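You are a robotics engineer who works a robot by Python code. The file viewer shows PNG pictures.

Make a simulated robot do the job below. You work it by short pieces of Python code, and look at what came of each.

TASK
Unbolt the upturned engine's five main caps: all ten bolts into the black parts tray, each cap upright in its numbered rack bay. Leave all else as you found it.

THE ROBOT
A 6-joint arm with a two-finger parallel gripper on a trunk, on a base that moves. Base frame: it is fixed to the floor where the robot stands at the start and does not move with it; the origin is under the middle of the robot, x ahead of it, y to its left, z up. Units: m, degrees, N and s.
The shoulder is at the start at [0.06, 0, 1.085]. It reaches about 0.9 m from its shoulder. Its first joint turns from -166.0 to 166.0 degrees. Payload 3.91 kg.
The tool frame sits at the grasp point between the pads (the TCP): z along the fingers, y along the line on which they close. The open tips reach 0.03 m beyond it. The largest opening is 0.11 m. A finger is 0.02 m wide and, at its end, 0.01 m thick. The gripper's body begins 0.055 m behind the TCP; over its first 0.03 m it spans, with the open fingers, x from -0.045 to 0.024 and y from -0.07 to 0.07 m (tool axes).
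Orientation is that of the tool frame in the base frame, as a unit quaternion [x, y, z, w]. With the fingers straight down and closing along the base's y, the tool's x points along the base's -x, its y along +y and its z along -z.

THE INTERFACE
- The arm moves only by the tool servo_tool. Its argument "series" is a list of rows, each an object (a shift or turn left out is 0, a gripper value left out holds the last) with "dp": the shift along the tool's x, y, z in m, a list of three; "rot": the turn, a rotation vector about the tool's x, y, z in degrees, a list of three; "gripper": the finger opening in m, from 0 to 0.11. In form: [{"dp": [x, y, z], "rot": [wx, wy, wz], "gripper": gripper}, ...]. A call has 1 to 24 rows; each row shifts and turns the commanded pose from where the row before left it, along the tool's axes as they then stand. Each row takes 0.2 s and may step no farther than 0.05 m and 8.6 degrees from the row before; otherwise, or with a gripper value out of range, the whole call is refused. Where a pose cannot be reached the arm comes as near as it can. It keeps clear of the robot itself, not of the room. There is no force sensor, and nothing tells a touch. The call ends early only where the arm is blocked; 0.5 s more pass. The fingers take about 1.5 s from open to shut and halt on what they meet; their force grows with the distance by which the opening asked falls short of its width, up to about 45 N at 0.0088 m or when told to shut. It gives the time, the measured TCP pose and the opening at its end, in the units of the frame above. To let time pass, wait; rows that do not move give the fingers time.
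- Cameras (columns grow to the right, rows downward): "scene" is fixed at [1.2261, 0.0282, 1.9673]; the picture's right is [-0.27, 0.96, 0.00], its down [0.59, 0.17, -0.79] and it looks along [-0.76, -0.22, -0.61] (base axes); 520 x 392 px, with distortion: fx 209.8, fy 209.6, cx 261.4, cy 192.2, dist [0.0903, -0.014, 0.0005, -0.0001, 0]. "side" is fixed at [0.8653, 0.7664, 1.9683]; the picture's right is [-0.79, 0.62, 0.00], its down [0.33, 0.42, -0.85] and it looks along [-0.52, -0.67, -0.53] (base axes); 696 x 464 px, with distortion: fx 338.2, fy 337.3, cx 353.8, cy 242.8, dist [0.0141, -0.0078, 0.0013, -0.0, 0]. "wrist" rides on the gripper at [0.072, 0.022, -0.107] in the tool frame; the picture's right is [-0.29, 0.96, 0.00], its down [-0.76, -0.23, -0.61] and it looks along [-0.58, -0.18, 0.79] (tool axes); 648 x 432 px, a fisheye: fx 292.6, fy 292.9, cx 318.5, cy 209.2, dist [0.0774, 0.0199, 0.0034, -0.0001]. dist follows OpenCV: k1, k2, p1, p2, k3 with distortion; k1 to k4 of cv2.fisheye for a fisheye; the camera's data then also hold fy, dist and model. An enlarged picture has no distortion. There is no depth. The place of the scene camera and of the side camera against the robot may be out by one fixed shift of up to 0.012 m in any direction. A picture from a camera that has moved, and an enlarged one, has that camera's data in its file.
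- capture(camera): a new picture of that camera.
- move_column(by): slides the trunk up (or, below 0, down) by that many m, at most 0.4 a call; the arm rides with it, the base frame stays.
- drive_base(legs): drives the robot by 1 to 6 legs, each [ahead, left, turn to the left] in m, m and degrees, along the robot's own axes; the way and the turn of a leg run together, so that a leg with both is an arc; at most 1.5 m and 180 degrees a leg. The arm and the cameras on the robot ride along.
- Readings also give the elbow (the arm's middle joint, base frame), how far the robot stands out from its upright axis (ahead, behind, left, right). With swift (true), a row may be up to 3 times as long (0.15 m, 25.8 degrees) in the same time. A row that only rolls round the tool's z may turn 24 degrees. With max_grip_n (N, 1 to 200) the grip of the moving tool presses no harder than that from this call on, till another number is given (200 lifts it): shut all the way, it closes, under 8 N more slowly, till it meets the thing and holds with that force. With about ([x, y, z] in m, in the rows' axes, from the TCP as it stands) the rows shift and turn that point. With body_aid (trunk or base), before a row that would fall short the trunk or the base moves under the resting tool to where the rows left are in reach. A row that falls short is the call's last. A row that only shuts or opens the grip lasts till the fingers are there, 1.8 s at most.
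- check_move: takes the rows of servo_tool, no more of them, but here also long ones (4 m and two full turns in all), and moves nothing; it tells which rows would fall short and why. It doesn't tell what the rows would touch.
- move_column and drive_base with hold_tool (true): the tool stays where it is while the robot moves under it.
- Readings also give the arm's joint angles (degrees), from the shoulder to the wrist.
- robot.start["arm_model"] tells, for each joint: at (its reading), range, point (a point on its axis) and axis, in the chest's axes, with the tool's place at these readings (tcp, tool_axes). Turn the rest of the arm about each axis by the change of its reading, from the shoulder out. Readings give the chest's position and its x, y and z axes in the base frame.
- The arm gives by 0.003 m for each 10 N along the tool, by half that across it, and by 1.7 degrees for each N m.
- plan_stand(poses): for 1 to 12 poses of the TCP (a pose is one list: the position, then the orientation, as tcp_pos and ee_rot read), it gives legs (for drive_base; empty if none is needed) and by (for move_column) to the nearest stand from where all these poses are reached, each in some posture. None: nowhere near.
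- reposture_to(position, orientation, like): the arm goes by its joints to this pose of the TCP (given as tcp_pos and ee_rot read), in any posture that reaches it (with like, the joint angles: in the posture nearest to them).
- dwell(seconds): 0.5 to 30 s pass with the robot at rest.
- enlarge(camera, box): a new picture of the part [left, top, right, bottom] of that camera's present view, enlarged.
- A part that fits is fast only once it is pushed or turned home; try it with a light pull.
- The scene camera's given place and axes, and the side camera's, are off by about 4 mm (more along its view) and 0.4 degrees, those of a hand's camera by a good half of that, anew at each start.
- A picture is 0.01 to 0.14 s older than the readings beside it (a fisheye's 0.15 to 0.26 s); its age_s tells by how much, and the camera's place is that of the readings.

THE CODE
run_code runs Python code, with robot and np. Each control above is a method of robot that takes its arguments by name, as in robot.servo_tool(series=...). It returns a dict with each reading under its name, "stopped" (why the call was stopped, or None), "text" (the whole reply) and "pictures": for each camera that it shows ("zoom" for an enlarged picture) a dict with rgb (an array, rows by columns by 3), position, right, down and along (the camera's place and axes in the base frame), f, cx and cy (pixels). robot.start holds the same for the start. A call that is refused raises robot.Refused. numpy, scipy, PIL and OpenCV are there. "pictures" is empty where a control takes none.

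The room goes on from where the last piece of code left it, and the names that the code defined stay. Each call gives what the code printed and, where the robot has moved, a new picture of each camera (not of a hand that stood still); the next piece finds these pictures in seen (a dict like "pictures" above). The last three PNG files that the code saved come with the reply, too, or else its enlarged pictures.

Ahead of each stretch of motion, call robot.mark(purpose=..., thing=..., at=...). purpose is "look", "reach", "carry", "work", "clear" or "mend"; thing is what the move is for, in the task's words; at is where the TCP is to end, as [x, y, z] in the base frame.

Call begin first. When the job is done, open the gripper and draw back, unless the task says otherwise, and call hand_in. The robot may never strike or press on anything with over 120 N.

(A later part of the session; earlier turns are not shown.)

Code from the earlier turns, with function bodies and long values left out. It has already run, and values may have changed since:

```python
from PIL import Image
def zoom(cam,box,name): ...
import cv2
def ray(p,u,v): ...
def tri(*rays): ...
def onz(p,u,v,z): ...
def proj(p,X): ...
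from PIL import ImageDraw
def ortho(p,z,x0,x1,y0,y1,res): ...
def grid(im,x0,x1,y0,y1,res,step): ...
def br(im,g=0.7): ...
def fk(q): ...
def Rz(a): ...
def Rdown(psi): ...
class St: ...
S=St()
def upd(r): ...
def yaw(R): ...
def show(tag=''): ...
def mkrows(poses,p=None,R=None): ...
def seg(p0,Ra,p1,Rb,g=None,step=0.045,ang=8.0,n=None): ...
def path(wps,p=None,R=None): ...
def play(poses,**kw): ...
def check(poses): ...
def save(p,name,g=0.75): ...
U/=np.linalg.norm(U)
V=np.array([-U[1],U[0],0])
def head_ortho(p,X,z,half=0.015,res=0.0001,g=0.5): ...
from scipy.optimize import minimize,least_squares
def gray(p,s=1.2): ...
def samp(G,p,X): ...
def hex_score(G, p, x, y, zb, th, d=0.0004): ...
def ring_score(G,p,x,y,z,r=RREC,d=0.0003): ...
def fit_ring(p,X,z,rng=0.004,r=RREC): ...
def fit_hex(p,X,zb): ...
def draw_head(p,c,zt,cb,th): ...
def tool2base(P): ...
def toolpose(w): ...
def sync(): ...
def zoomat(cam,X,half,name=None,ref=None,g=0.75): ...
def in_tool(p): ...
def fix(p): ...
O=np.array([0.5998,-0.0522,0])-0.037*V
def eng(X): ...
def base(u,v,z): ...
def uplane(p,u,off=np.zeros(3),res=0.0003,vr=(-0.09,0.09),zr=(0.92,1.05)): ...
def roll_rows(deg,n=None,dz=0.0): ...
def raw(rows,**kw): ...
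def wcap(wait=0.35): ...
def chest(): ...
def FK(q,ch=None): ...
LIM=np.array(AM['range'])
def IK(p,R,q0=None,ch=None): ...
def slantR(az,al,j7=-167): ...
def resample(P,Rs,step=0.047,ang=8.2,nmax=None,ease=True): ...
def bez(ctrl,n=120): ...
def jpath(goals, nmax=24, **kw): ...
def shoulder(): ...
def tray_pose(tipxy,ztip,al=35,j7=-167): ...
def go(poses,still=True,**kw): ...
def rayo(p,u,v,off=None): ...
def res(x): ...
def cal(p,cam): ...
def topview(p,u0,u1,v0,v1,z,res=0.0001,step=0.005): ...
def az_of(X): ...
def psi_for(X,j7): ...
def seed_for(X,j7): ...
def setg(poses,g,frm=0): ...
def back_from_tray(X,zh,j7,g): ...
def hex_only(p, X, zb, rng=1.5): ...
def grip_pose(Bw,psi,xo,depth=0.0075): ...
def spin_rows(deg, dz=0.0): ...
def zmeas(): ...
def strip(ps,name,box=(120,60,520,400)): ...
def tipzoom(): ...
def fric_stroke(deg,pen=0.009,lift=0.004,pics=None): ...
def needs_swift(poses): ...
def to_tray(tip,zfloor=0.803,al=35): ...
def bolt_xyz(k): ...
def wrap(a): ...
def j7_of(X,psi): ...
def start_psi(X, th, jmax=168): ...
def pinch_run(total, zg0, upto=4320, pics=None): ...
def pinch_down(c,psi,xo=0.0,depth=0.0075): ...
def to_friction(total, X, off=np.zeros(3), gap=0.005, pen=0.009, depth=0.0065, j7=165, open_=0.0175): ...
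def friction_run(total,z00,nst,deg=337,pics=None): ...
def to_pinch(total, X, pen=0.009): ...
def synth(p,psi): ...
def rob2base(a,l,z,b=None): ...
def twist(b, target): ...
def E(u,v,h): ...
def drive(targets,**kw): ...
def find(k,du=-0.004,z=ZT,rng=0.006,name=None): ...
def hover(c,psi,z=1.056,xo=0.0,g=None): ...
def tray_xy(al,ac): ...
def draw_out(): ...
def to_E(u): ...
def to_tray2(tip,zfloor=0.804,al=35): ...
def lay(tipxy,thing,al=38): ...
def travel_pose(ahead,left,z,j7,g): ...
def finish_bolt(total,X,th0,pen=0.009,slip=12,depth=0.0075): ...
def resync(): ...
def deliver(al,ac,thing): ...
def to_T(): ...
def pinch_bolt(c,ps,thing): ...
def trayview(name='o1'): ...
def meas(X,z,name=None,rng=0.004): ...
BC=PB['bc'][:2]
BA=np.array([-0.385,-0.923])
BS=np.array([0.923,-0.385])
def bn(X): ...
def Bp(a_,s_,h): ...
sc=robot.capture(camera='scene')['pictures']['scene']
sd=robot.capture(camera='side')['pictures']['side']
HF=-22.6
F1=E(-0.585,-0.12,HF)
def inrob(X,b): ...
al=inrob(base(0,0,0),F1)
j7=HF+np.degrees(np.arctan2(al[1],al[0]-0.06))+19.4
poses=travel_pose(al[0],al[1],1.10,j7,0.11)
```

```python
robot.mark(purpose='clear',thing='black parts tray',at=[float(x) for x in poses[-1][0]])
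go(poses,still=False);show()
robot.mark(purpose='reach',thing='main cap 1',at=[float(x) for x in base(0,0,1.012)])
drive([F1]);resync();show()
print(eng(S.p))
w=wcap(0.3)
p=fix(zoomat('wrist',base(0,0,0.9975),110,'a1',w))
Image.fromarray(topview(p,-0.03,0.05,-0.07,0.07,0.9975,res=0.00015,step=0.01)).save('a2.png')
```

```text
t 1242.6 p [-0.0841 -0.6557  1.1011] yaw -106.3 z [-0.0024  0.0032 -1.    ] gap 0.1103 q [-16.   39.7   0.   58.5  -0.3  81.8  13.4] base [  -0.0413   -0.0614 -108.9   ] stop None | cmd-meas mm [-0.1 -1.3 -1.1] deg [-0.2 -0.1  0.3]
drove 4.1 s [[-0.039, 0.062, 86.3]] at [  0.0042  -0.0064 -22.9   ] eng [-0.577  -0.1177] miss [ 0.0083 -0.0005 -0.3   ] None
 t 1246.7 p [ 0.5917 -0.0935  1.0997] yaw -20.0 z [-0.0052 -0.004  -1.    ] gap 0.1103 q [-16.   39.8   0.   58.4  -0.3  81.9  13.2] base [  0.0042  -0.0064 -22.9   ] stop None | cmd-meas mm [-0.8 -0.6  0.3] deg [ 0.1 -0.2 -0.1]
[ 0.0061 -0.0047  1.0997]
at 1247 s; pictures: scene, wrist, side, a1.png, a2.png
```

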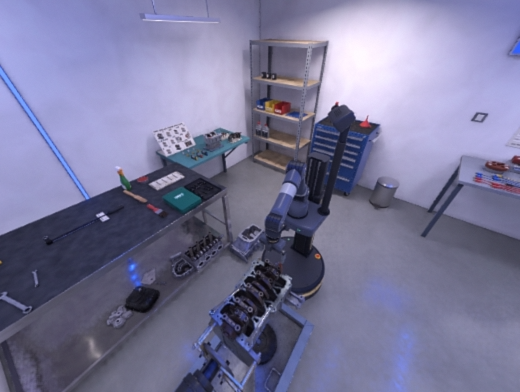

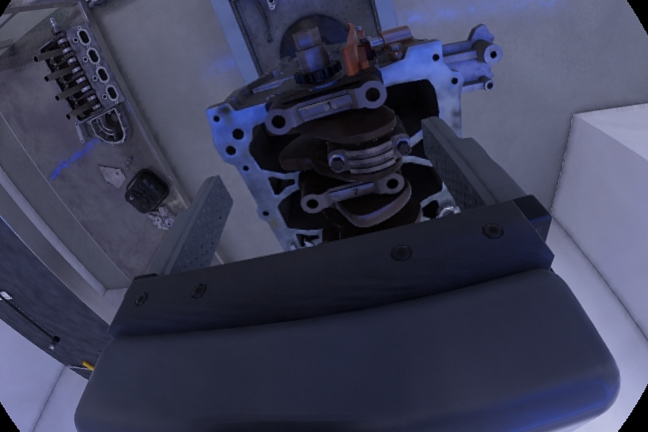

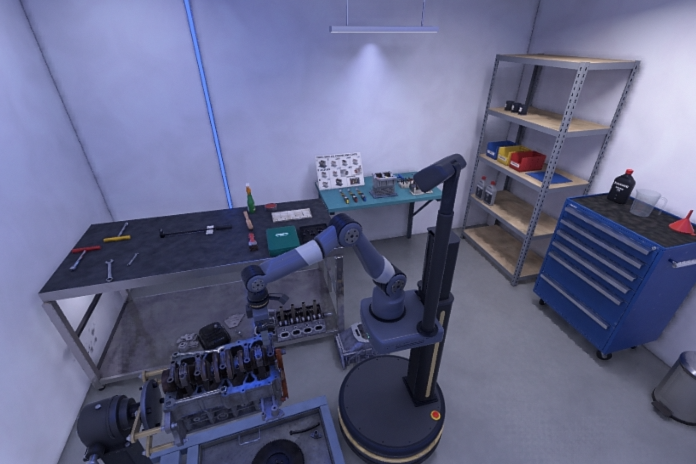

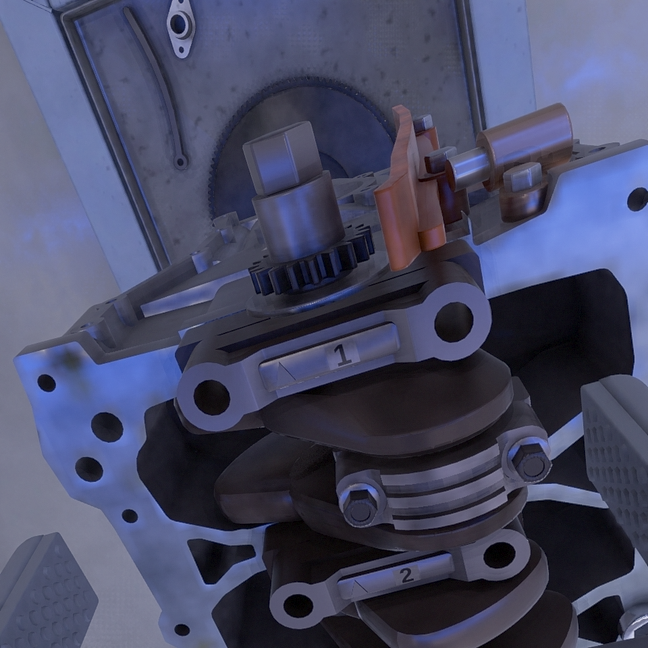

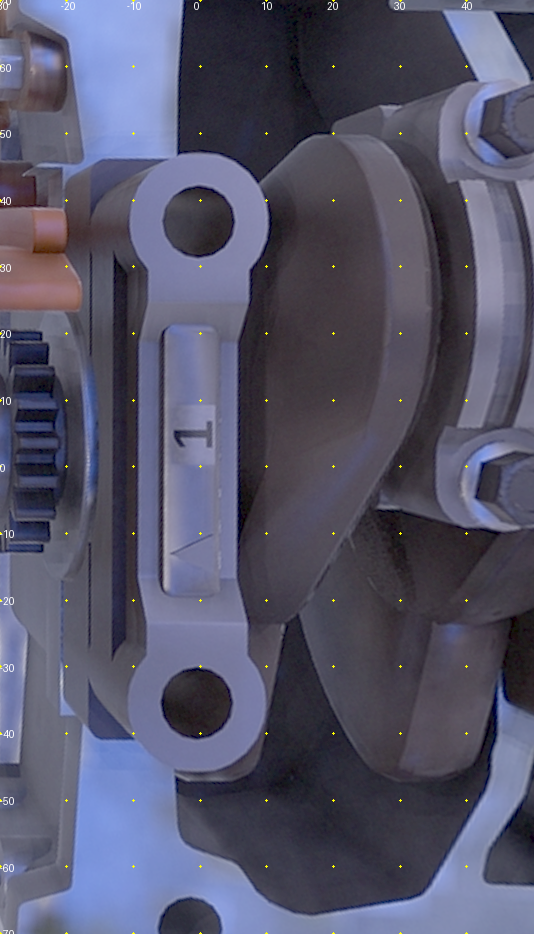

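```python
def fit_hole(p,X,z,rng=0.006,r=0.0054):
    G=gray(p,1.0);g=np.arange(-rng,rng+1e-9,0.0004)
    a=np.linspace(0,2*np.pi,48,endpoint=False);n=np.stack([np.cos(a),np.sin(a),0*a],1)
    C=np.array([[X[0]+dx,X[1]+dy,z] for dx in g for dy in g])
    o=samp(G,p,(C[:,None]+n*(r+.0008)).reshape(-1,3));i=samp(G,p,(C[:,None]+n*(r-.0008)).reshape(-1,3))
    sc=np.tanh(2*(o-i)).reshape(len(C),-1).mean(1);c_=C[np.argmax(sc)]
    rs=np.arange(r-0.002,r+0.002,0.00005)
    for it in range(3):
        prof=samp(G,p,(c_+rs[None,:,None]*n[:,None,:]).reshape(-1,3)).reshape(len(n),-1);prof=np.exp(prof)
        gr=np.gradient(prof,axis=1);k=gr.argmax(1);pts=c_[:2]+rs[k][:,None]*n[:,:2]
        f=least_squares(lambda v:(np.linalg.norm(pts-v[:2],axis=1)-v[2])*1e3,[c_[0],c_[1],r],loss='soft_l1',f_scale=0.1,x_scale=1e-3)
        c_=np.r_[f.x[:2],z]
    return c_,f.x[2],np.median(np.abs(f.fun)),sc.max()
def capfit(p,Xc,z=0.9975,ax=None,rng=0.007,verbose=True):
    ax=V if ax is None else ax
    h=[fit_hole(p,Xc+s_*0.0365*ax,z,rng) for s_ in (1,-1)]
    A_,B_=h[0][0],h[1][0];d_=A_-B_
    psi=np.degrees(np.arctan2(d_[1],d_[0]))-90
    if verbose: print('centre',eng((A_+B_)/2)*1e3,'spacing %.2f'%(np.linalg.norm(d_)*1e3),'psi %.2f'%psi,'r',[round(x[1]*1e3,2) for x in h],'res',[round(x[2],3) for x in h],'sc',[round(x[3],2) for x in h])
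    return (A_+B_)/2,psi,A_,B_
pc1a=p
for z in (0.9975,0.995): f1=capfit(p,base(0,0,z),z)
f2=capfit(p,base(0.079,0,0.9975))
print(toolpose(w),S.cp,yaw(S.cR))
```

```text
centre [ -0.3912   0.6821 997.5   ] spacing 72.26 psi -19.68 r [np.float64(5.55), np.float64(5.54)] res [np.float64(0.052), np.float64(0.07)] sc [np.float64(0.98), np.float64(0.99)]
centre [  0.3863   0.4642 995.    ] spacing 73.13 psi -19.68 r [np.float64(5.6), np.float64(5.61)] res [np.float64(0.051), np.float64(0.078)] sc [np.float64(0.98), np.float64(0.99)]
centre [ 79.7219   1.1471 997.5   ] spacing 72.26 psi -19.39 r [np.float64(5.59), np.float64(5.55)] res [np.float64(0.061), np.float64(0.098)] sc [np.float64(1.0), np.float64(1.0)]
(array([ 0.5917, -0.0935,  1.0997]), array([[-0.9395,  0.3424, -0.0052],
       [ 0.3424,  0.9395, -0.004 ],
       [ 0.0035, -0.0055, -1.    ]])) [ 0.5909 -0.0941  1.1   ] -20.08678790547969
at 1247 s; pictures: none, as the robot has not moved
```

```python
cc,ps,A1,B1=capfit(pc1a,base(0,0,0.9965),0.9965)
hover(cc,ps-(yaw(S.R)-yaw(S.cR))*0.5,z=1.052);show()
w=wcap(0.1)
p=fix(zoomat('wrist',cc,140,'a1',w));pc1b=p
for z in (0.9975,0.995):
    cc2,ps2,A2,B2=capfit(p,cc,z);print('tool frame mm',S.R.T@(cc2-S.p)*1e3,'yaw',yaw(S.R))
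def r2(p_,X_): o_=np.array(p_['position']);d_=X_-o_;return o_,d_/np.linalg.norm(d_)
print(tri(r2(pc1a,A1),r2(p,A2)),tri(r2(pc1a,B1),r2(p,B2)))
Image.fromarray(topview(p,-0.03,0.05,-0.07,0.07,0.9975,res=0.00015,step=0.01)).save('a2.png')
```

```text
centre [ -0.0762   0.5885 996.5   ] spacing 72.62 psi -19.68 r [np.float64(5.57), np.float64(5.57)] res [np.float64(0.05), np.float64(0.083)] sc [np.float64(0.98), np.float64(0.99)]
 t 1248.0 p [ 0.585  -0.0863  1.0538] yaw -19.8 z [-0.005  -0.0052 -1.    ] gap 0.1103 q [-16.7  41.2   0.   64.5  -0.2  74.5  13.5] base [  0.0042  -0.0064 -22.9   ] stop None | cmd-meas mm [ 1.8 -0.8 -1.8] deg [ 0.3 -0.3  0.1]
centre [ -1.3394   0.8819 997.5   ] spacing 72.66 psi -19.73 r [np.float64(5.57), np.float64(5.61)] res [np.float64(0.072), np.float64(0.06)] sc [np.float64(1.0), np.float64(0.99)]
tool frame mm [-1.161   1.3056 55.366 ] yaw -19.820663968177247
centre [ -0.2236   0.5648 995.    ] spacing 73.79 psi -19.73 r [np.float64(5.67), np.float64(5.69)] res [np.float64(0.074), np.float64(0.064)] sc [np.float64(1.0), np.float64(0.99)]
tool frame mm [-2.2851  1.0081 57.8647] yaw -19.820663968177247
(array([ 0.6018, -0.0522,  0.9908]), array([0.0002, 0.0002])) (array([ 0.576 , -0.1222,  0.9926]), array([0.0003, 0.0003]))
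at 1248 s; pictures: scene, wrist, side, a1.png, a2.png
```

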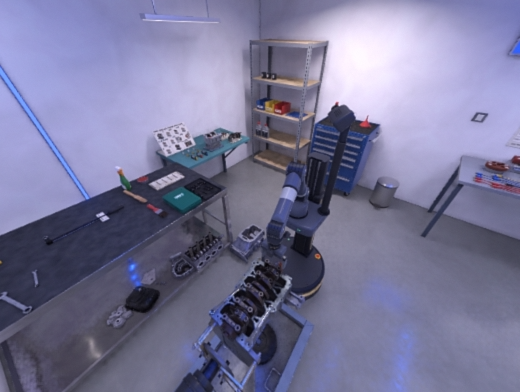

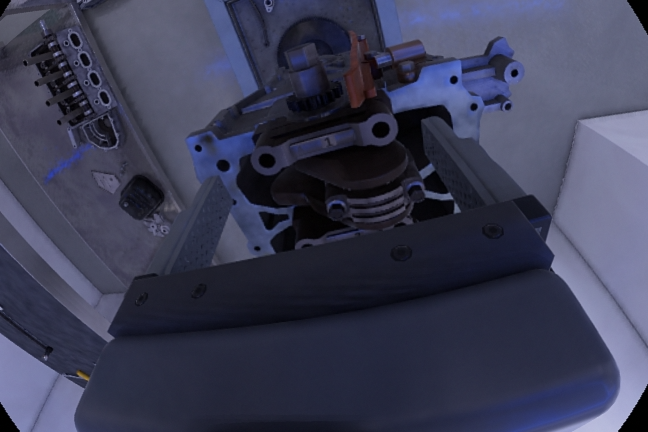

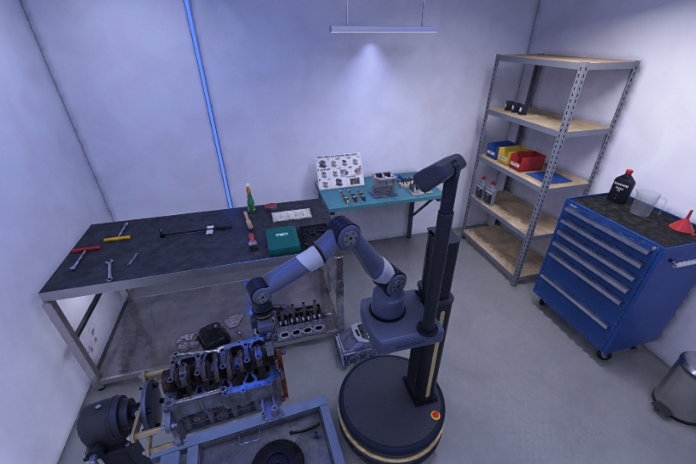

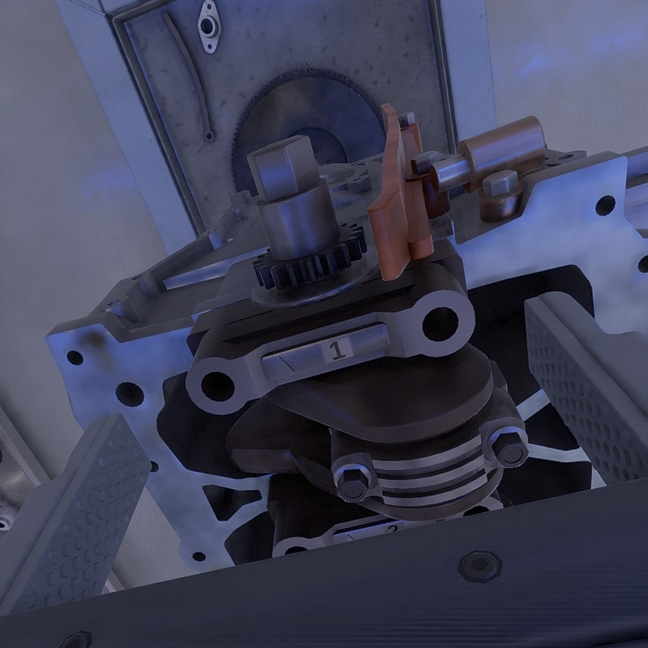

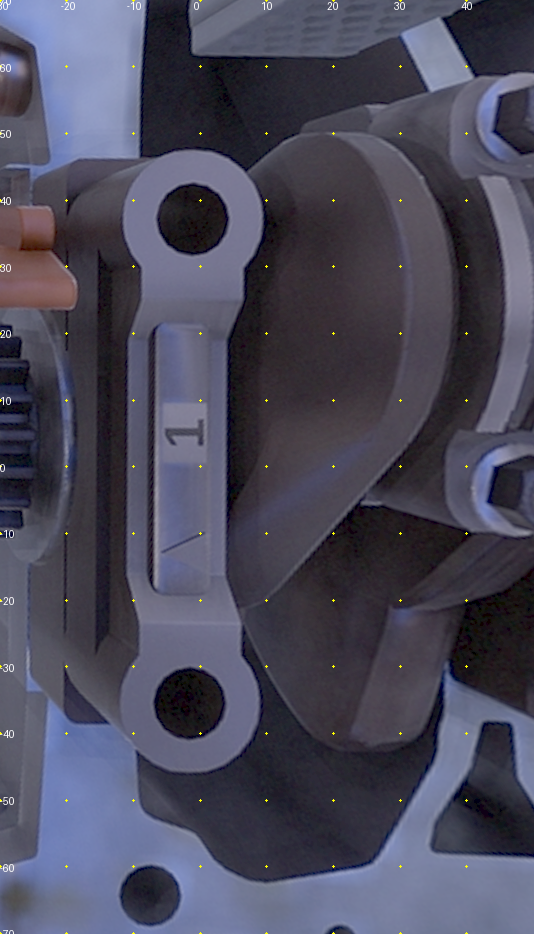

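```python
q1_=zoomat('wrist',base(-0.005,0.04,0.975),45,'a1',w,0.45)
q2_=zoomat('wrist',base(-0.005,-0.04,0.975),45,'a2',w,0.45)
q3_=zoomat('scene',base(0.319,0.0,0.975),14,'a3',None,0.5)
```

```text
at 1248 s; pictures: a1.png, a2.png, a3.png
```

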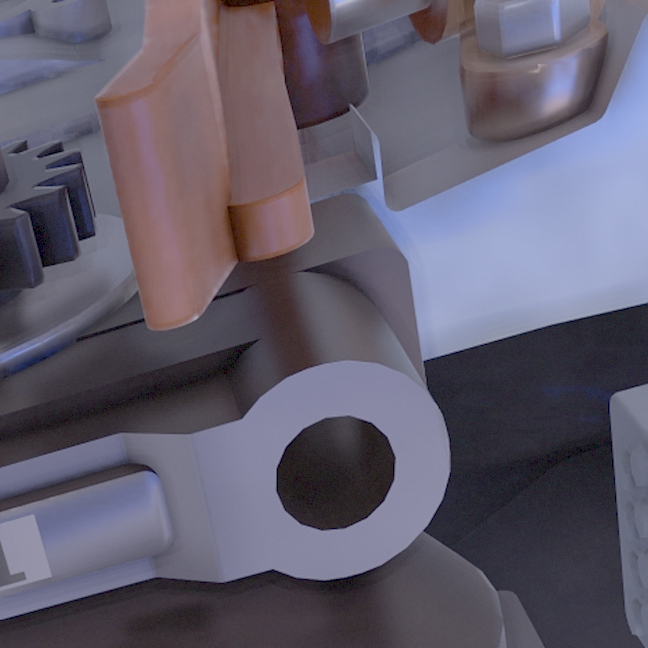

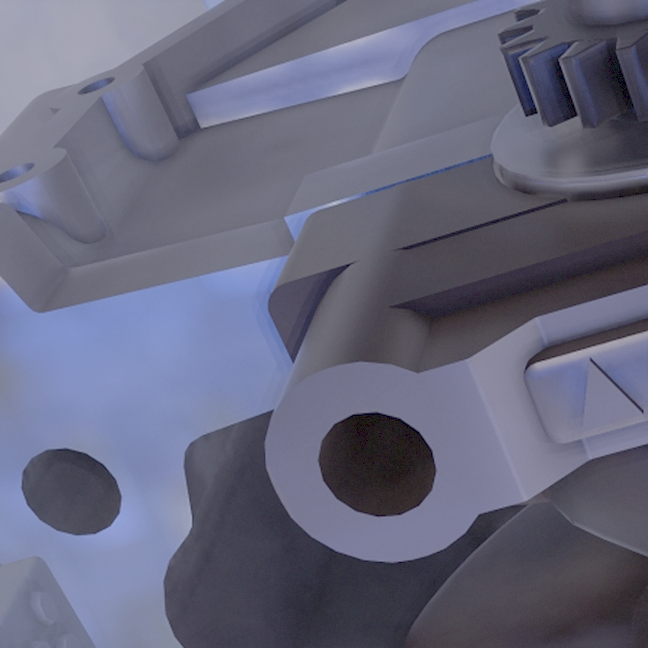

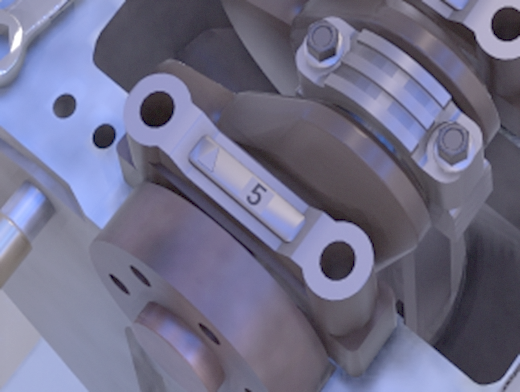

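```python
def on_u(p_,px,py,u_):
    o_,d_=ray(fix(p_),px,py);U3=np.r_[U[:2],0];t_=(u_-(o_-np.r_[O[:2],0])@U3)/(d_@U3);return eng(o_+t_*d_)
for nm,p_,pt in [('L top',q1_,(305,271)),('L top corner',q1_,(385,252)),('L bot',q1_,(355,194)),('R top',q2_,(355,262)),('R top corner',q2_,(278,287)),('R bot',q2_,(312,214))]:
    print(nm,np.round(on_u(p_,*pt,-0.0105)*1e3,1))
```

```text
L top [-10.5  40.6 969.6]
L top corner [-10.5  48.4 971.2]
L bot [-10.5  49.1 950.4]
R top [-10.5 -38.6 967.7]
R top corner [-10.5 -47.3 968.1]
R bot [-10.5 -47.3 947.7]
at 1248 s; pictures: none, as the robot has not moved
```

```python
ZG=1.006;ZB=0.9945
cc2,ps2,_,_=capfit(pc1b,cc,ZB)
tp,tR=toolpose(w)
off=(cc2-tp)[:2];print('offset',off@U[:2],off@V[:2])
tgt=np.r_[S.cp[:2]+off-0.0012*U[:2],ZG]
P_=bez([S.cp,np.r_[tgt[:2],S.cp[2]-0.015],tgt],30)
go(resample(list(P_),[S.cR]*30,step=0.016));show()
if S.p[2]<ZG+0.003:
    raw([{'gripper':0.0}],max_grip_n=200);show()
w=wcap(0.2);p=fix(zoomat('wrist',cc2,180,'a1',w,0.55));pc1c=p
```

```text
centre [  0.0002   0.49   994.5   ] spacing 74.01 psi -19.73 r [np.float64(5.68), np.float64(5.71)] res [np.float64(0.077), np.float64(0.059)] sc [np.float64(1.0), np.float64(0.99)]
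offset 0.002374339207276767 0.0006479555482166125
 t 1249.2 p [ 0.588  -0.0876  1.0059] yaw -19.8 z [-0.005  -0.0052 -1.    ] gap 0.1103 q [-16.7  44.6   0.   67.4  -0.2  68.2  13.5] base [  0.0042  -0.0064 -22.9   ] stop None | cmd-meas mm [0.1 0.7 0.1] deg [ 0.3 -0.3  0.1]
 t 1250.2 p [ 0.5882 -0.0873  1.0063] yaw -19.8 z [-0.003  -0.0056 -1.    ] gap 0.0948 q [-16.7  44.5   0.   67.4  -0.2  68.   13.5] base [  0.0042  -0.0064 -22.9   ] stop None | cmd-meas mm [-0.1  0.4 -0.3] deg [ 0.3 -0.2  0.1]
at 1250 s; pictures: scene, wrist, side, a1.png
```

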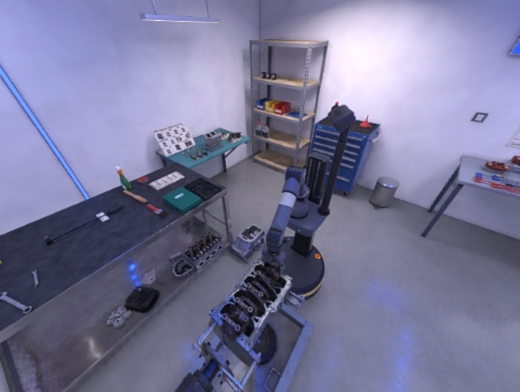

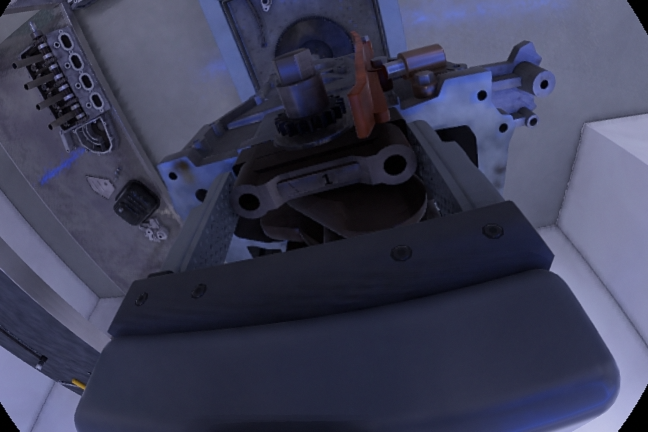

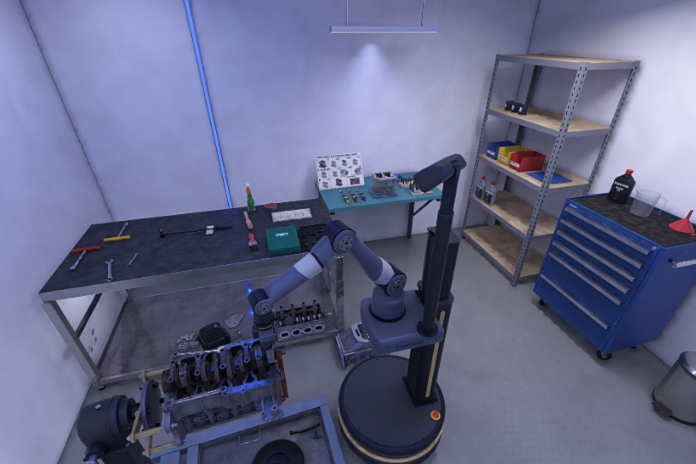

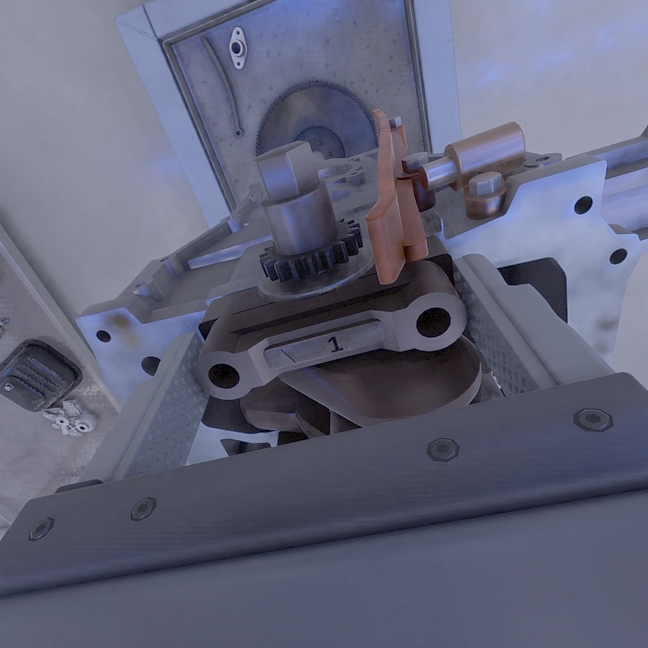

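```python
def captool(w,p,guess=(0,0,0.0115),sp=0.074):
    # cap pose in the tool frame, from the known hole spacing
    tp,tR=toolpose(w);Xg=tp+tR@np.array(guess);z=Xg[2];ax=tR[:,1].copy();ax[2]=0;ax/=np.linalg.norm(ax)
    c_,ps_,A_,B_=capfit(p,Xg,z,ax,rng=0.006,verbose=False)
    o_=np.array(p['position']);k=sp/np.linalg.norm(A_-B_);c3=o_+(c_-o_)*k
    return tR.T@(c3-tp),wrap(ps_-yaw(tR)),c3
print(captool(w,pc1c))
robot.mark(purpose='carry',thing='main cap 1',at=[-0.255,-1.244,0.87])
p0=S.cp.copy()
go([(p0+[0,0,dz],S.cR,None) for dz in (0.002,0.005,0.008)]);show()
w=wcap(0.2);p=fix(zoomat('wrist',cc2,180,'a1',w,0.55));print(captool(w,p))
```

```text
(array([-0.0001, -0.0007,  0.011 ]), np.float64(0.06047936601390802), array([ 0.5877, -0.0882,  0.9963]))
 t 1251.5 p [ 0.5878 -0.0875  1.0132] yaw -19.8 z [-0.001  -0.0059 -1.    ] gap 0.0948 q [-16.7  43.9   0.   67.1  -0.2  69.   13.5] base [  0.0042  -0.0064 -22.9   ] stop None | cmd-meas mm [0.3 0.6 0.8] deg [ 0.3 -0.1  0.1]
(array([-0.0002, -0.0007,  0.011 ]), np.float64(-0.010112131512869382), array([ 0.5879, -0.088 ,  1.0031]))
at 1251 s; pictures: scene, wrist, side, a1.png
```

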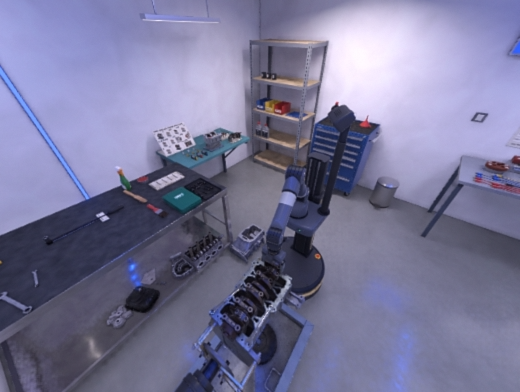

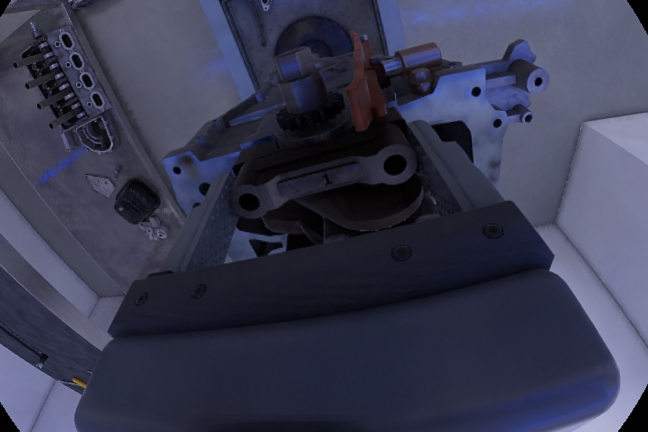

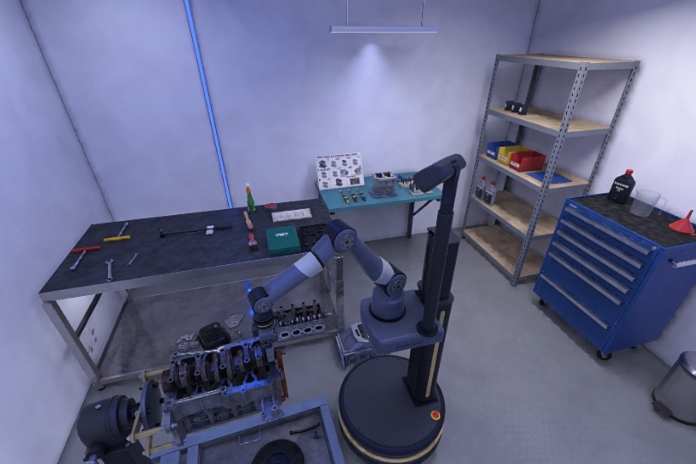

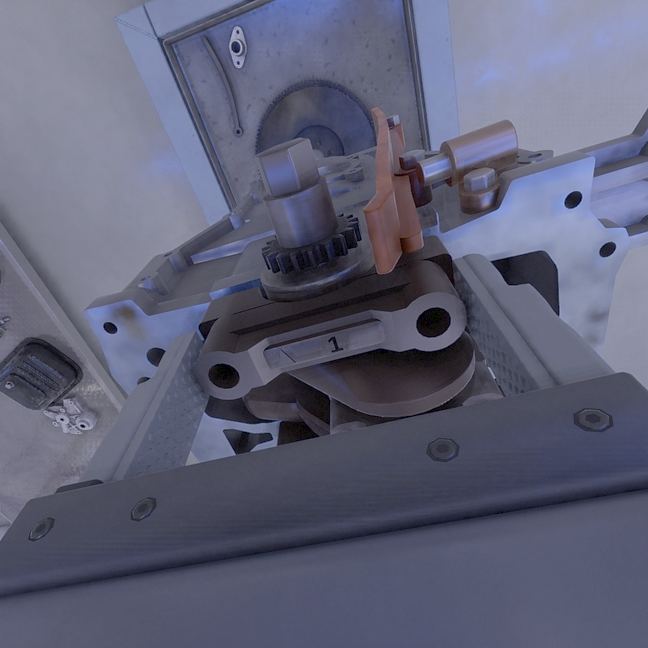

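```python
sdc=cal(seen['side'],'side')
for nm,pt in [('cab wheel1',(542,304)),('cab wheel2',(604,359)),('shelf1',(515,285)),('shelf2',(462,238)),('table leg',(409,238))]:
    print(nm,bn(onz(sdc,*pt,0)))
print(bn(np.r_[S.base[:2],0]))
# floor plan from both fixed cameras
ims=[]
for cam,box in (('side',[300,190,640,440]),('scene',[190,130,420,320])):
    pp=cal(zoom(cam,box,'tmp'),cam)
    res=0.003;aa=np.arange(1.0,-1.0,-res);ss=np.arange(0.5,-1.5,-res);SS_,AA_=np.meshgrid(ss,aa)
    XY=BC+AA_.reshape(-1,1)*BA+SS_.reshape(-1,1)*BS;uv=proj(pp,np.c_[XY,np.zeros(len(XY))]).astype(np.float32)
    I=Image.fromarray(br(cv2.remap(pp['rgb'],uv[:,0].reshape(AA_.shape),uv[:,1].reshape(AA_.shape),cv2.INTER_CUBIC),0.7));D=ImageDraw.Draw(I)
    for a_,s_ in [(-0.723,-0.07),(-0.62,-0.47),(-0.38,-0.66),(0.10,-0.66),(0.32,-0.45),(0.32,-0.33)]:
        x,y=(0.5-s_)/res,(1.0-a_)/res;k=0.296/res;D.ellipse([x-k,y-k,x+k,y+k],outline=(255,255,0))
    ims.append(np.array(I))
Image.fromarray(np.hstack(ims)).save('a1.png')
```

```text
cab wheel1 [-0.1115 -1.6841]
cab wheel2 [-0.7011 -1.6961]
shelf1 [ 0.1651 -1.63  ]
shelf2 [ 1.029  -1.6017]
table leg [ 1.1878 -1.0307]
[-0.7223 -0.0692]
at 1251 s; pictures: tmp.png, a1.png
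```

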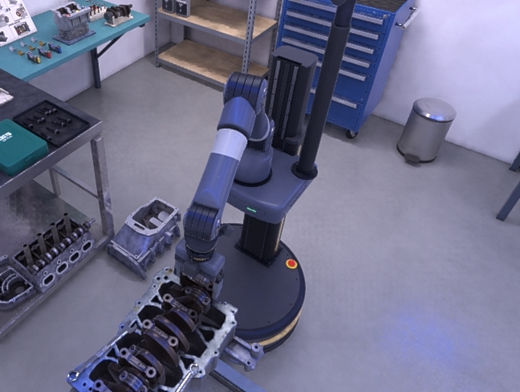

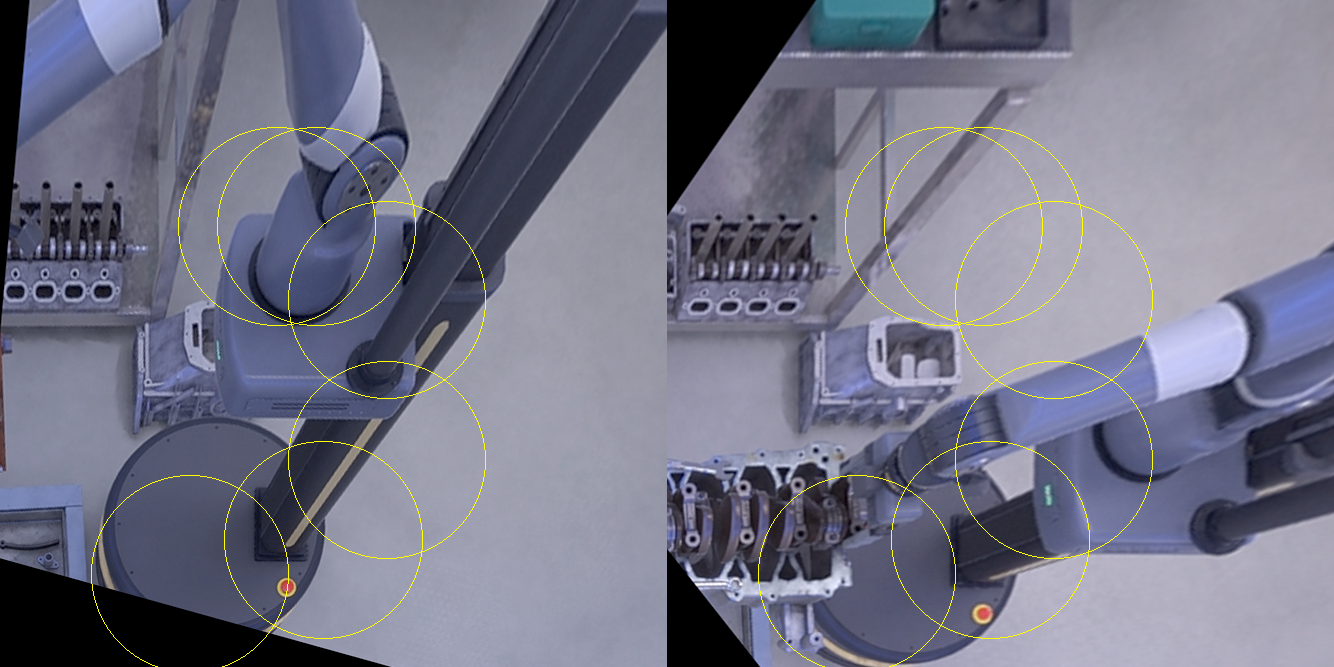

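```python
SUMP=np.array([(-0.307,0.10),(-0.28,-0.17),(-0.236,-0.29),(-0.058,-0.287),(-0.04,0.10)])
def arcpts(b,leg,n=25):
    out=[]
    for t_ in np.linspace(0,1,n):
        th=np.radians(leg[2])*t_;v_=np.array(leg[:2])*t_
        if abs(th)>1e-6: v_=np.array([[np.sin(th),-(1-np.cos(th))],[1-np.cos(th),np.sin(th)]])/th@v_
        h=np.radians(b[2]);out.append([b[0]+v_[0]*np.cos(h)-v_[1]*np.sin(h),b[1]+v_[0]*np.sin(h)+v_[1]*np.cos(h),b[2]+leg[2]*t_])
    return out
def dseg(P_,A_,B_):
    t_=np.clip((P_-A_)@(B_-A_)/((B_-A_)@(B_-A_)),0,1);return np.linalg.norm(P_-A_-t_*(B_-A_))
def route_check(tg,b=None,al=None):
    b=S.base.copy() if b is None else b;al=inrob(S.cp,S.base) if al is None else al;pts=[]
    for t_ in tg: pts+=arcpts(b,twist(b,t_));b=np.array(t_)
    B2=[bn(np.r_[x[:2],0]) for x in pts]
    ds=min(dseg(np.array(x),SUMP[i],SUMP[(i+1)%5]) for x in B2 for i in range(5))
    En=np.array([eng(np.r_[x[:2],0])[:2] for x in pts])
    de=min(np.hypot(max(-0.251-u_,0),max(v_-0.26,-0.317-v_,0)) for u_,v_ in En)
    H=np.array([bn(rob2base(al[0],al[1],0,x)) for x in pts])
    L=np.linalg.norm(np.diff(np.array(pts)[:,:2],axis=0),axis=1).sum()
    print('len %.2f sump %.3f stand %.3f hand max a %.3f max s %.3f'%(L,ds,de,H[:,0].max(),H[:,1].max()));print(np.round(H[::12],2).tolist())
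def bayX(k,z=0.812): return np.r_[BC+BAY[k][0]*BA+BAY[k][1]*BS,z]
BAY={k:(0.52,s_) for k,s_ in zip(range(1,6),(0.168,0.222,0.277,0.331,0.385))}
def rack_stand(k,al,a_=0.32,smax=-0.34):
    d_=np.linalg.norm(al);s_=min(BAY[k][1]-np.sqrt(d_**2-(BAY[k][0]-a_)**2),smax)
    b=Bp(a_,s_,0);dv=bayX(k)[:2]-b[:2];b[2]=np.degrees(np.arctan2(dv[1],dv[0])-np.arctan2(al[1],al[0]));return b
al=inrob(S.cp,S.base);Rk=rack_stand(1,al);print(al,Rk,bn(np.r_[Rk[:2],0]))
h0=S.base[2];hs=[h0+(Rk[2]-h0)*f_ for f_ in (0.2,0.37,0.6,0.8)]
tg=[Bp(-0.61,-0.47,hs[0]),Bp(-0.37,-0.66,hs[1]),Bp(0.04,-0.67,hs[2]),Bp(0.24,-0.55,hs[3]),Rk]
route_check(tg)
p0=S.cp.copy();pe=np.r_[p0[:2],1.10]
go(resample([p0,pe],[S.cR]*2,step=0.018));show()
w=wcap(0.1);p=fix(zoomat('wrist',S.p+[0,0,-0.02],180,'a1',w,0.55));print(captool(w,p))
zoomat('side',S.p+[0,0,-0.04],25,'a2');zoomat('scene',S.p+[0,0,-0.04],22,'a3')
```

```text
[0.5692 0.1531] [ -0.69    -0.8462 -57.5276] [ 0.32   -0.3866]
len 1.55 sump 0.367 stand 0.326 hand max a 0.520 max s 0.501
[[-0.87, 0.5], [-0.78, 0.31], [-0.69, 0.11], [-0.55, 0.03], [-0.4, -0.06], [-0.19, -0.07], [0.06, -0.08], [0.2, -0.04], [0.34, 0.01], [0.42, 0.07], [0.49, 0.15]]
 t 1253.2 p [ 0.5876 -0.0857  1.1008] yaw -19.8 z [-0.001  -0.0059 -1.    ] gap 0.0948 q [-16.8  39.    0.   59.7  -0.2  81.2  13.5] base [  0.0042  -0.0064 -22.9   ] stop None | cmd-meas mm [ 0.5 -1.2 -0.8] deg [ 0.3 -0.1  0.1]
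(array([-0.0002, -0.0007,  0.011 ]), np.float64(0.02693173673299043), array([ 0.5883, -0.087 ,  1.089 ]))
at 1253 s; pictures: scene, wrist, side, a1.png, a2.png, a3.png
```

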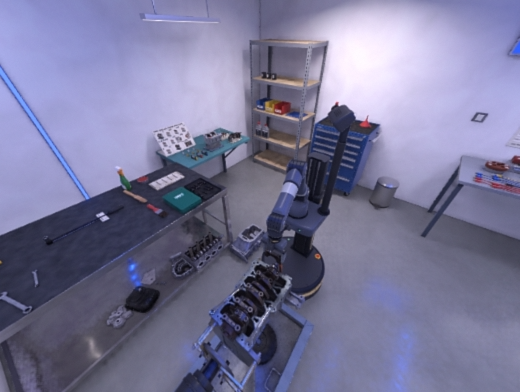

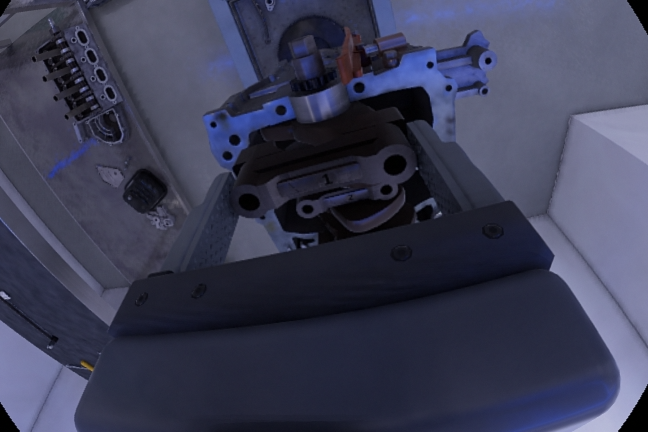

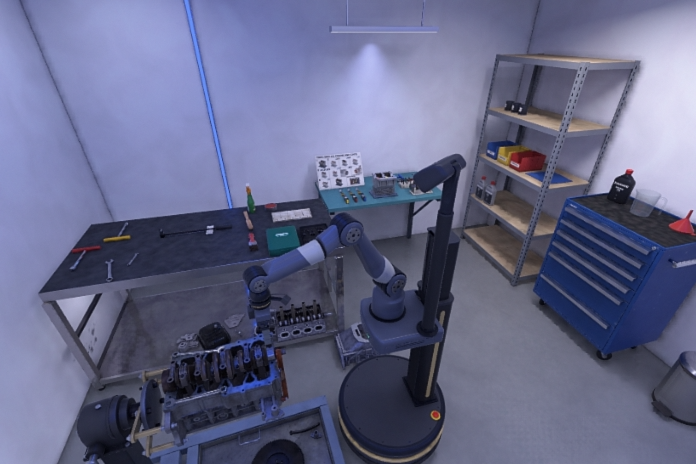

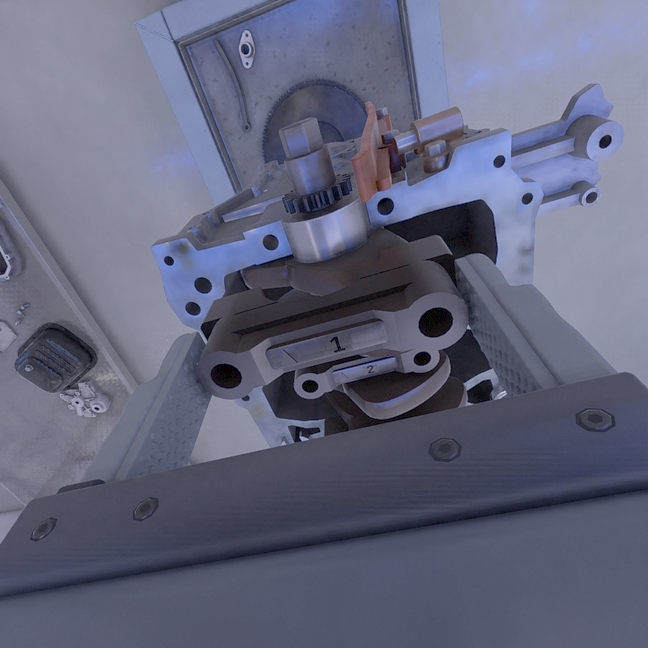

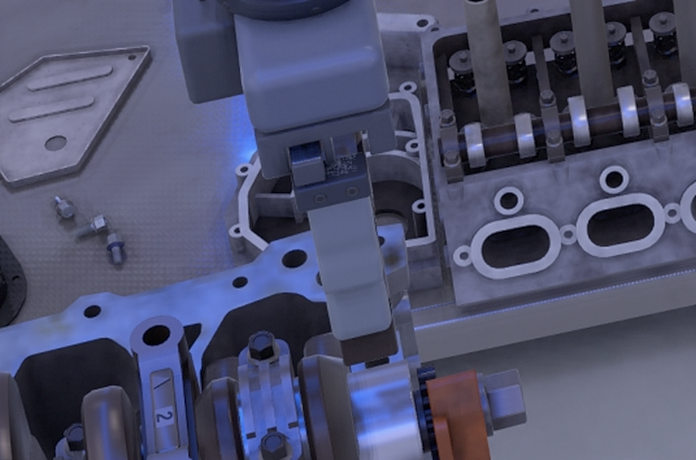

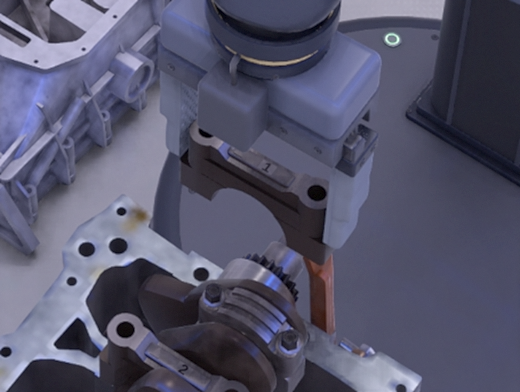

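```python
def planeview(p,org,ex,ey,x0,x1,y0,y1,res=0.0001,step=0.005,g=0.55):
    xs=np.arange(x0,x1,res);ys=np.arange(y0,y1,res);XX,YY=np.meshgrid(xs,ys)
    X_=org+XX.reshape(-1,1)*ex+YY.reshape(-1,1)*ey;uv=proj(p,X_).astype(np.float32)
    I=Image.fromarray(br(cv2.remap(p['rgb'],uv[:,0].reshape(XX.shape),uv[:,1].reshape(XX.shape),cv2.INTER_CUBIC),g));D=ImageDraw.Draw(I)
    for x in np.arange(np.ceil(x0/step)*step,x1,step):
        D.text(((x-x0)/res-6,0),'%d'%round(x*1e3))
        for y in np.arange(np.ceil(y0/step)*step,y1,step): D.ellipse([(x-x0)/res-1,(y-y0)/res-1,(x-x0)/res+1,(y-y0)/res+1],fill=(255,255,0))
    for y in np.arange(np.ceil(y0/step)*step,y1,step): D.text((0,(y-y0)/res-5),'%d'%round(y*1e3))
    return np.array(I)
tp,tR=toolpose(w)
a_=planeview(fix(pc1b) if False else pc1b,toolpose(dict(pc1b,**{}))[0] if False else None,None,None,0,0,0,0) if False else None
pf=p
i1=planeview(pf,tp+tR@[0,-S.gap/2,0],tR[:,0],tR[:,2],-0.025,0.025,-0.04,0.04,res=0.00012)
i2=planeview(pf,tp+tR@[0,S.gap/2,0],tR[:,0],tR[:,2],-0.025,0.025,-0.04,0.04,res=0.00012)
Image.fromarray(np.hstack([i1,i2])).save('a1.png')
i3=planeview(pf,tp+tR@[0.0102,0,0],tR[:,1],tR[:,2],-0.06,0.06,0.0,0.07,res=0.00012,g=0.4)
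Image.fromarray(i3).save('a2.png')
ps_=cal(zoomat('scene',S.p+[0,0,-0.02],16),'scene')
i4=planeview(ps_,tp+tR@[-0.0102,0,0],tR[:,1],tR[:,2],-0.07,0.07,-0.01,0.08,res=0.00015,g=0.5)
Image.fromarray(i4).save('a3.png')
```

```text
at 1253 s; pictures: a1.png, a2.png, a3.png
```

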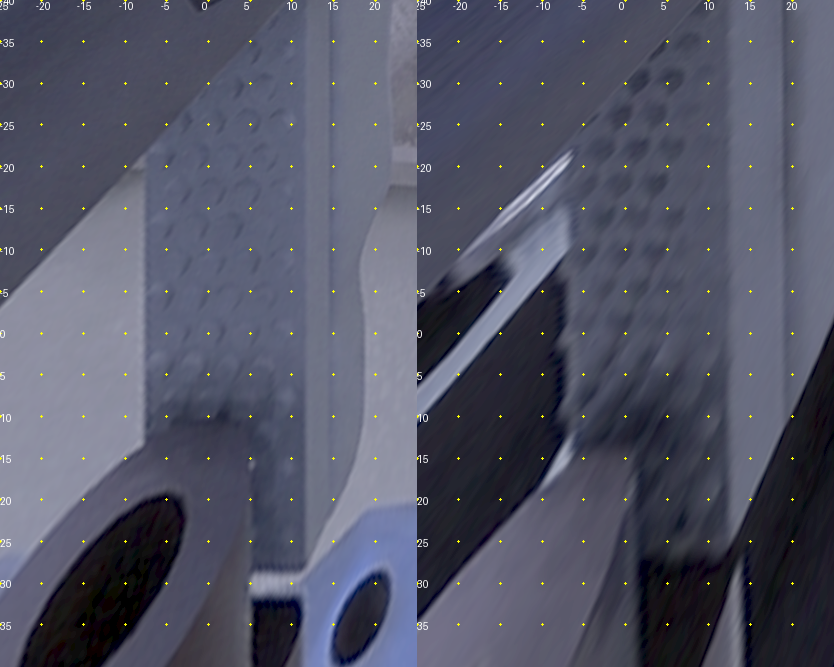

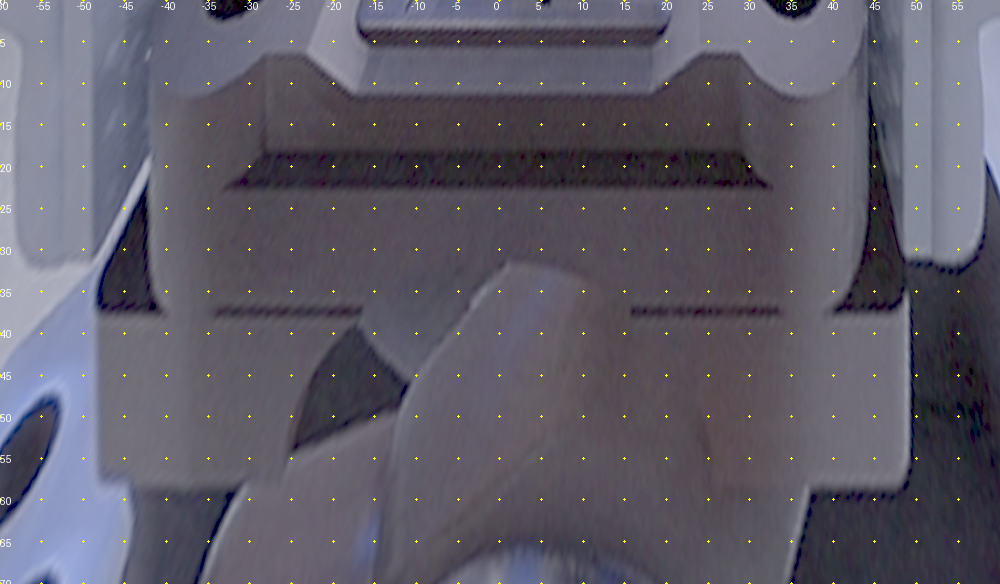

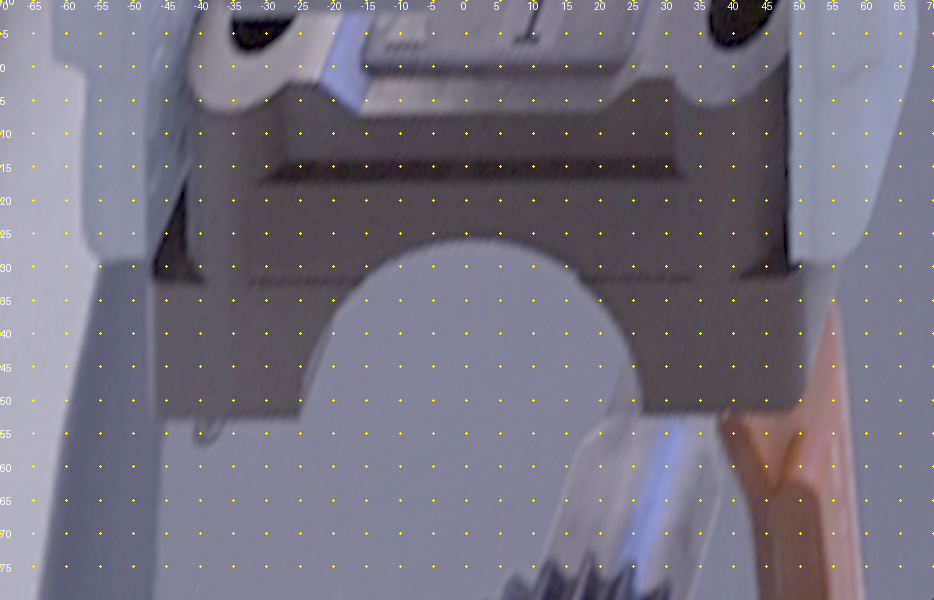

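```python
drive(tg);resync();show();print(bn(S.p),bn(np.r_[S.base[:2],0]))
w=wcap(0.3);p=fix(zoomat('wrist',S.p+[0,0,-0.02],180,None,w,0.55));print(captool(w,p))
pr1=fix(zoomat('wrist',bayX(2),90,'a1',w,0.9))
BA3=np.r_[BA,0];BS3=np.r_[BS,0]
def rackview(p,z=0.812,s0=0.11,s1=0.44,a0=0.42,a1=0.62,res=0.0003,g=1.0):
    return planeview(p,np.r_[BC,z],BS3,BA3,s0,s1,a0,a1,res=res,step=0.02,g=g)
Image.fromarray(rackview(pr1)).save('a2.png')
```

```text
drove 8.9 s [[-0.393, -0.138, -6.926], [-0.145, -0.27, -5.887], [0.111, -0.395, -7.964], [0.192, -0.132, -6.926], [0.181, 0.017, -6.926]] at [ -0.6906  -0.8435 -58.1   ] eng [-0.9541 -1.1381] miss [-0.0006  0.0027 -0.5724] None
 t 1262.1 p [-0.2601 -1.2471  1.1011] yaw -54.7 z [-0.0009 -0.0038 -1.    ] gap 0.0948 q [-16.8  38.7   0.   60.   -0.2  81.1  13.6] base [ -0.6906  -0.8435 -58.1   ] stop None | cmd-meas mm [-0.1 -0.1 -1.1] deg [ 0.1 -0.   0. ]
[0.5246 0.1645] [ 0.3178 -0.3882]
(array([-0.0002, -0.0006,  0.011 ]), np.float64(0.066847689334395), array([-0.2605, -1.2476,  1.0901]))
at 1262 s; pictures: scene, wrist, side, a1.png, a2.png
```

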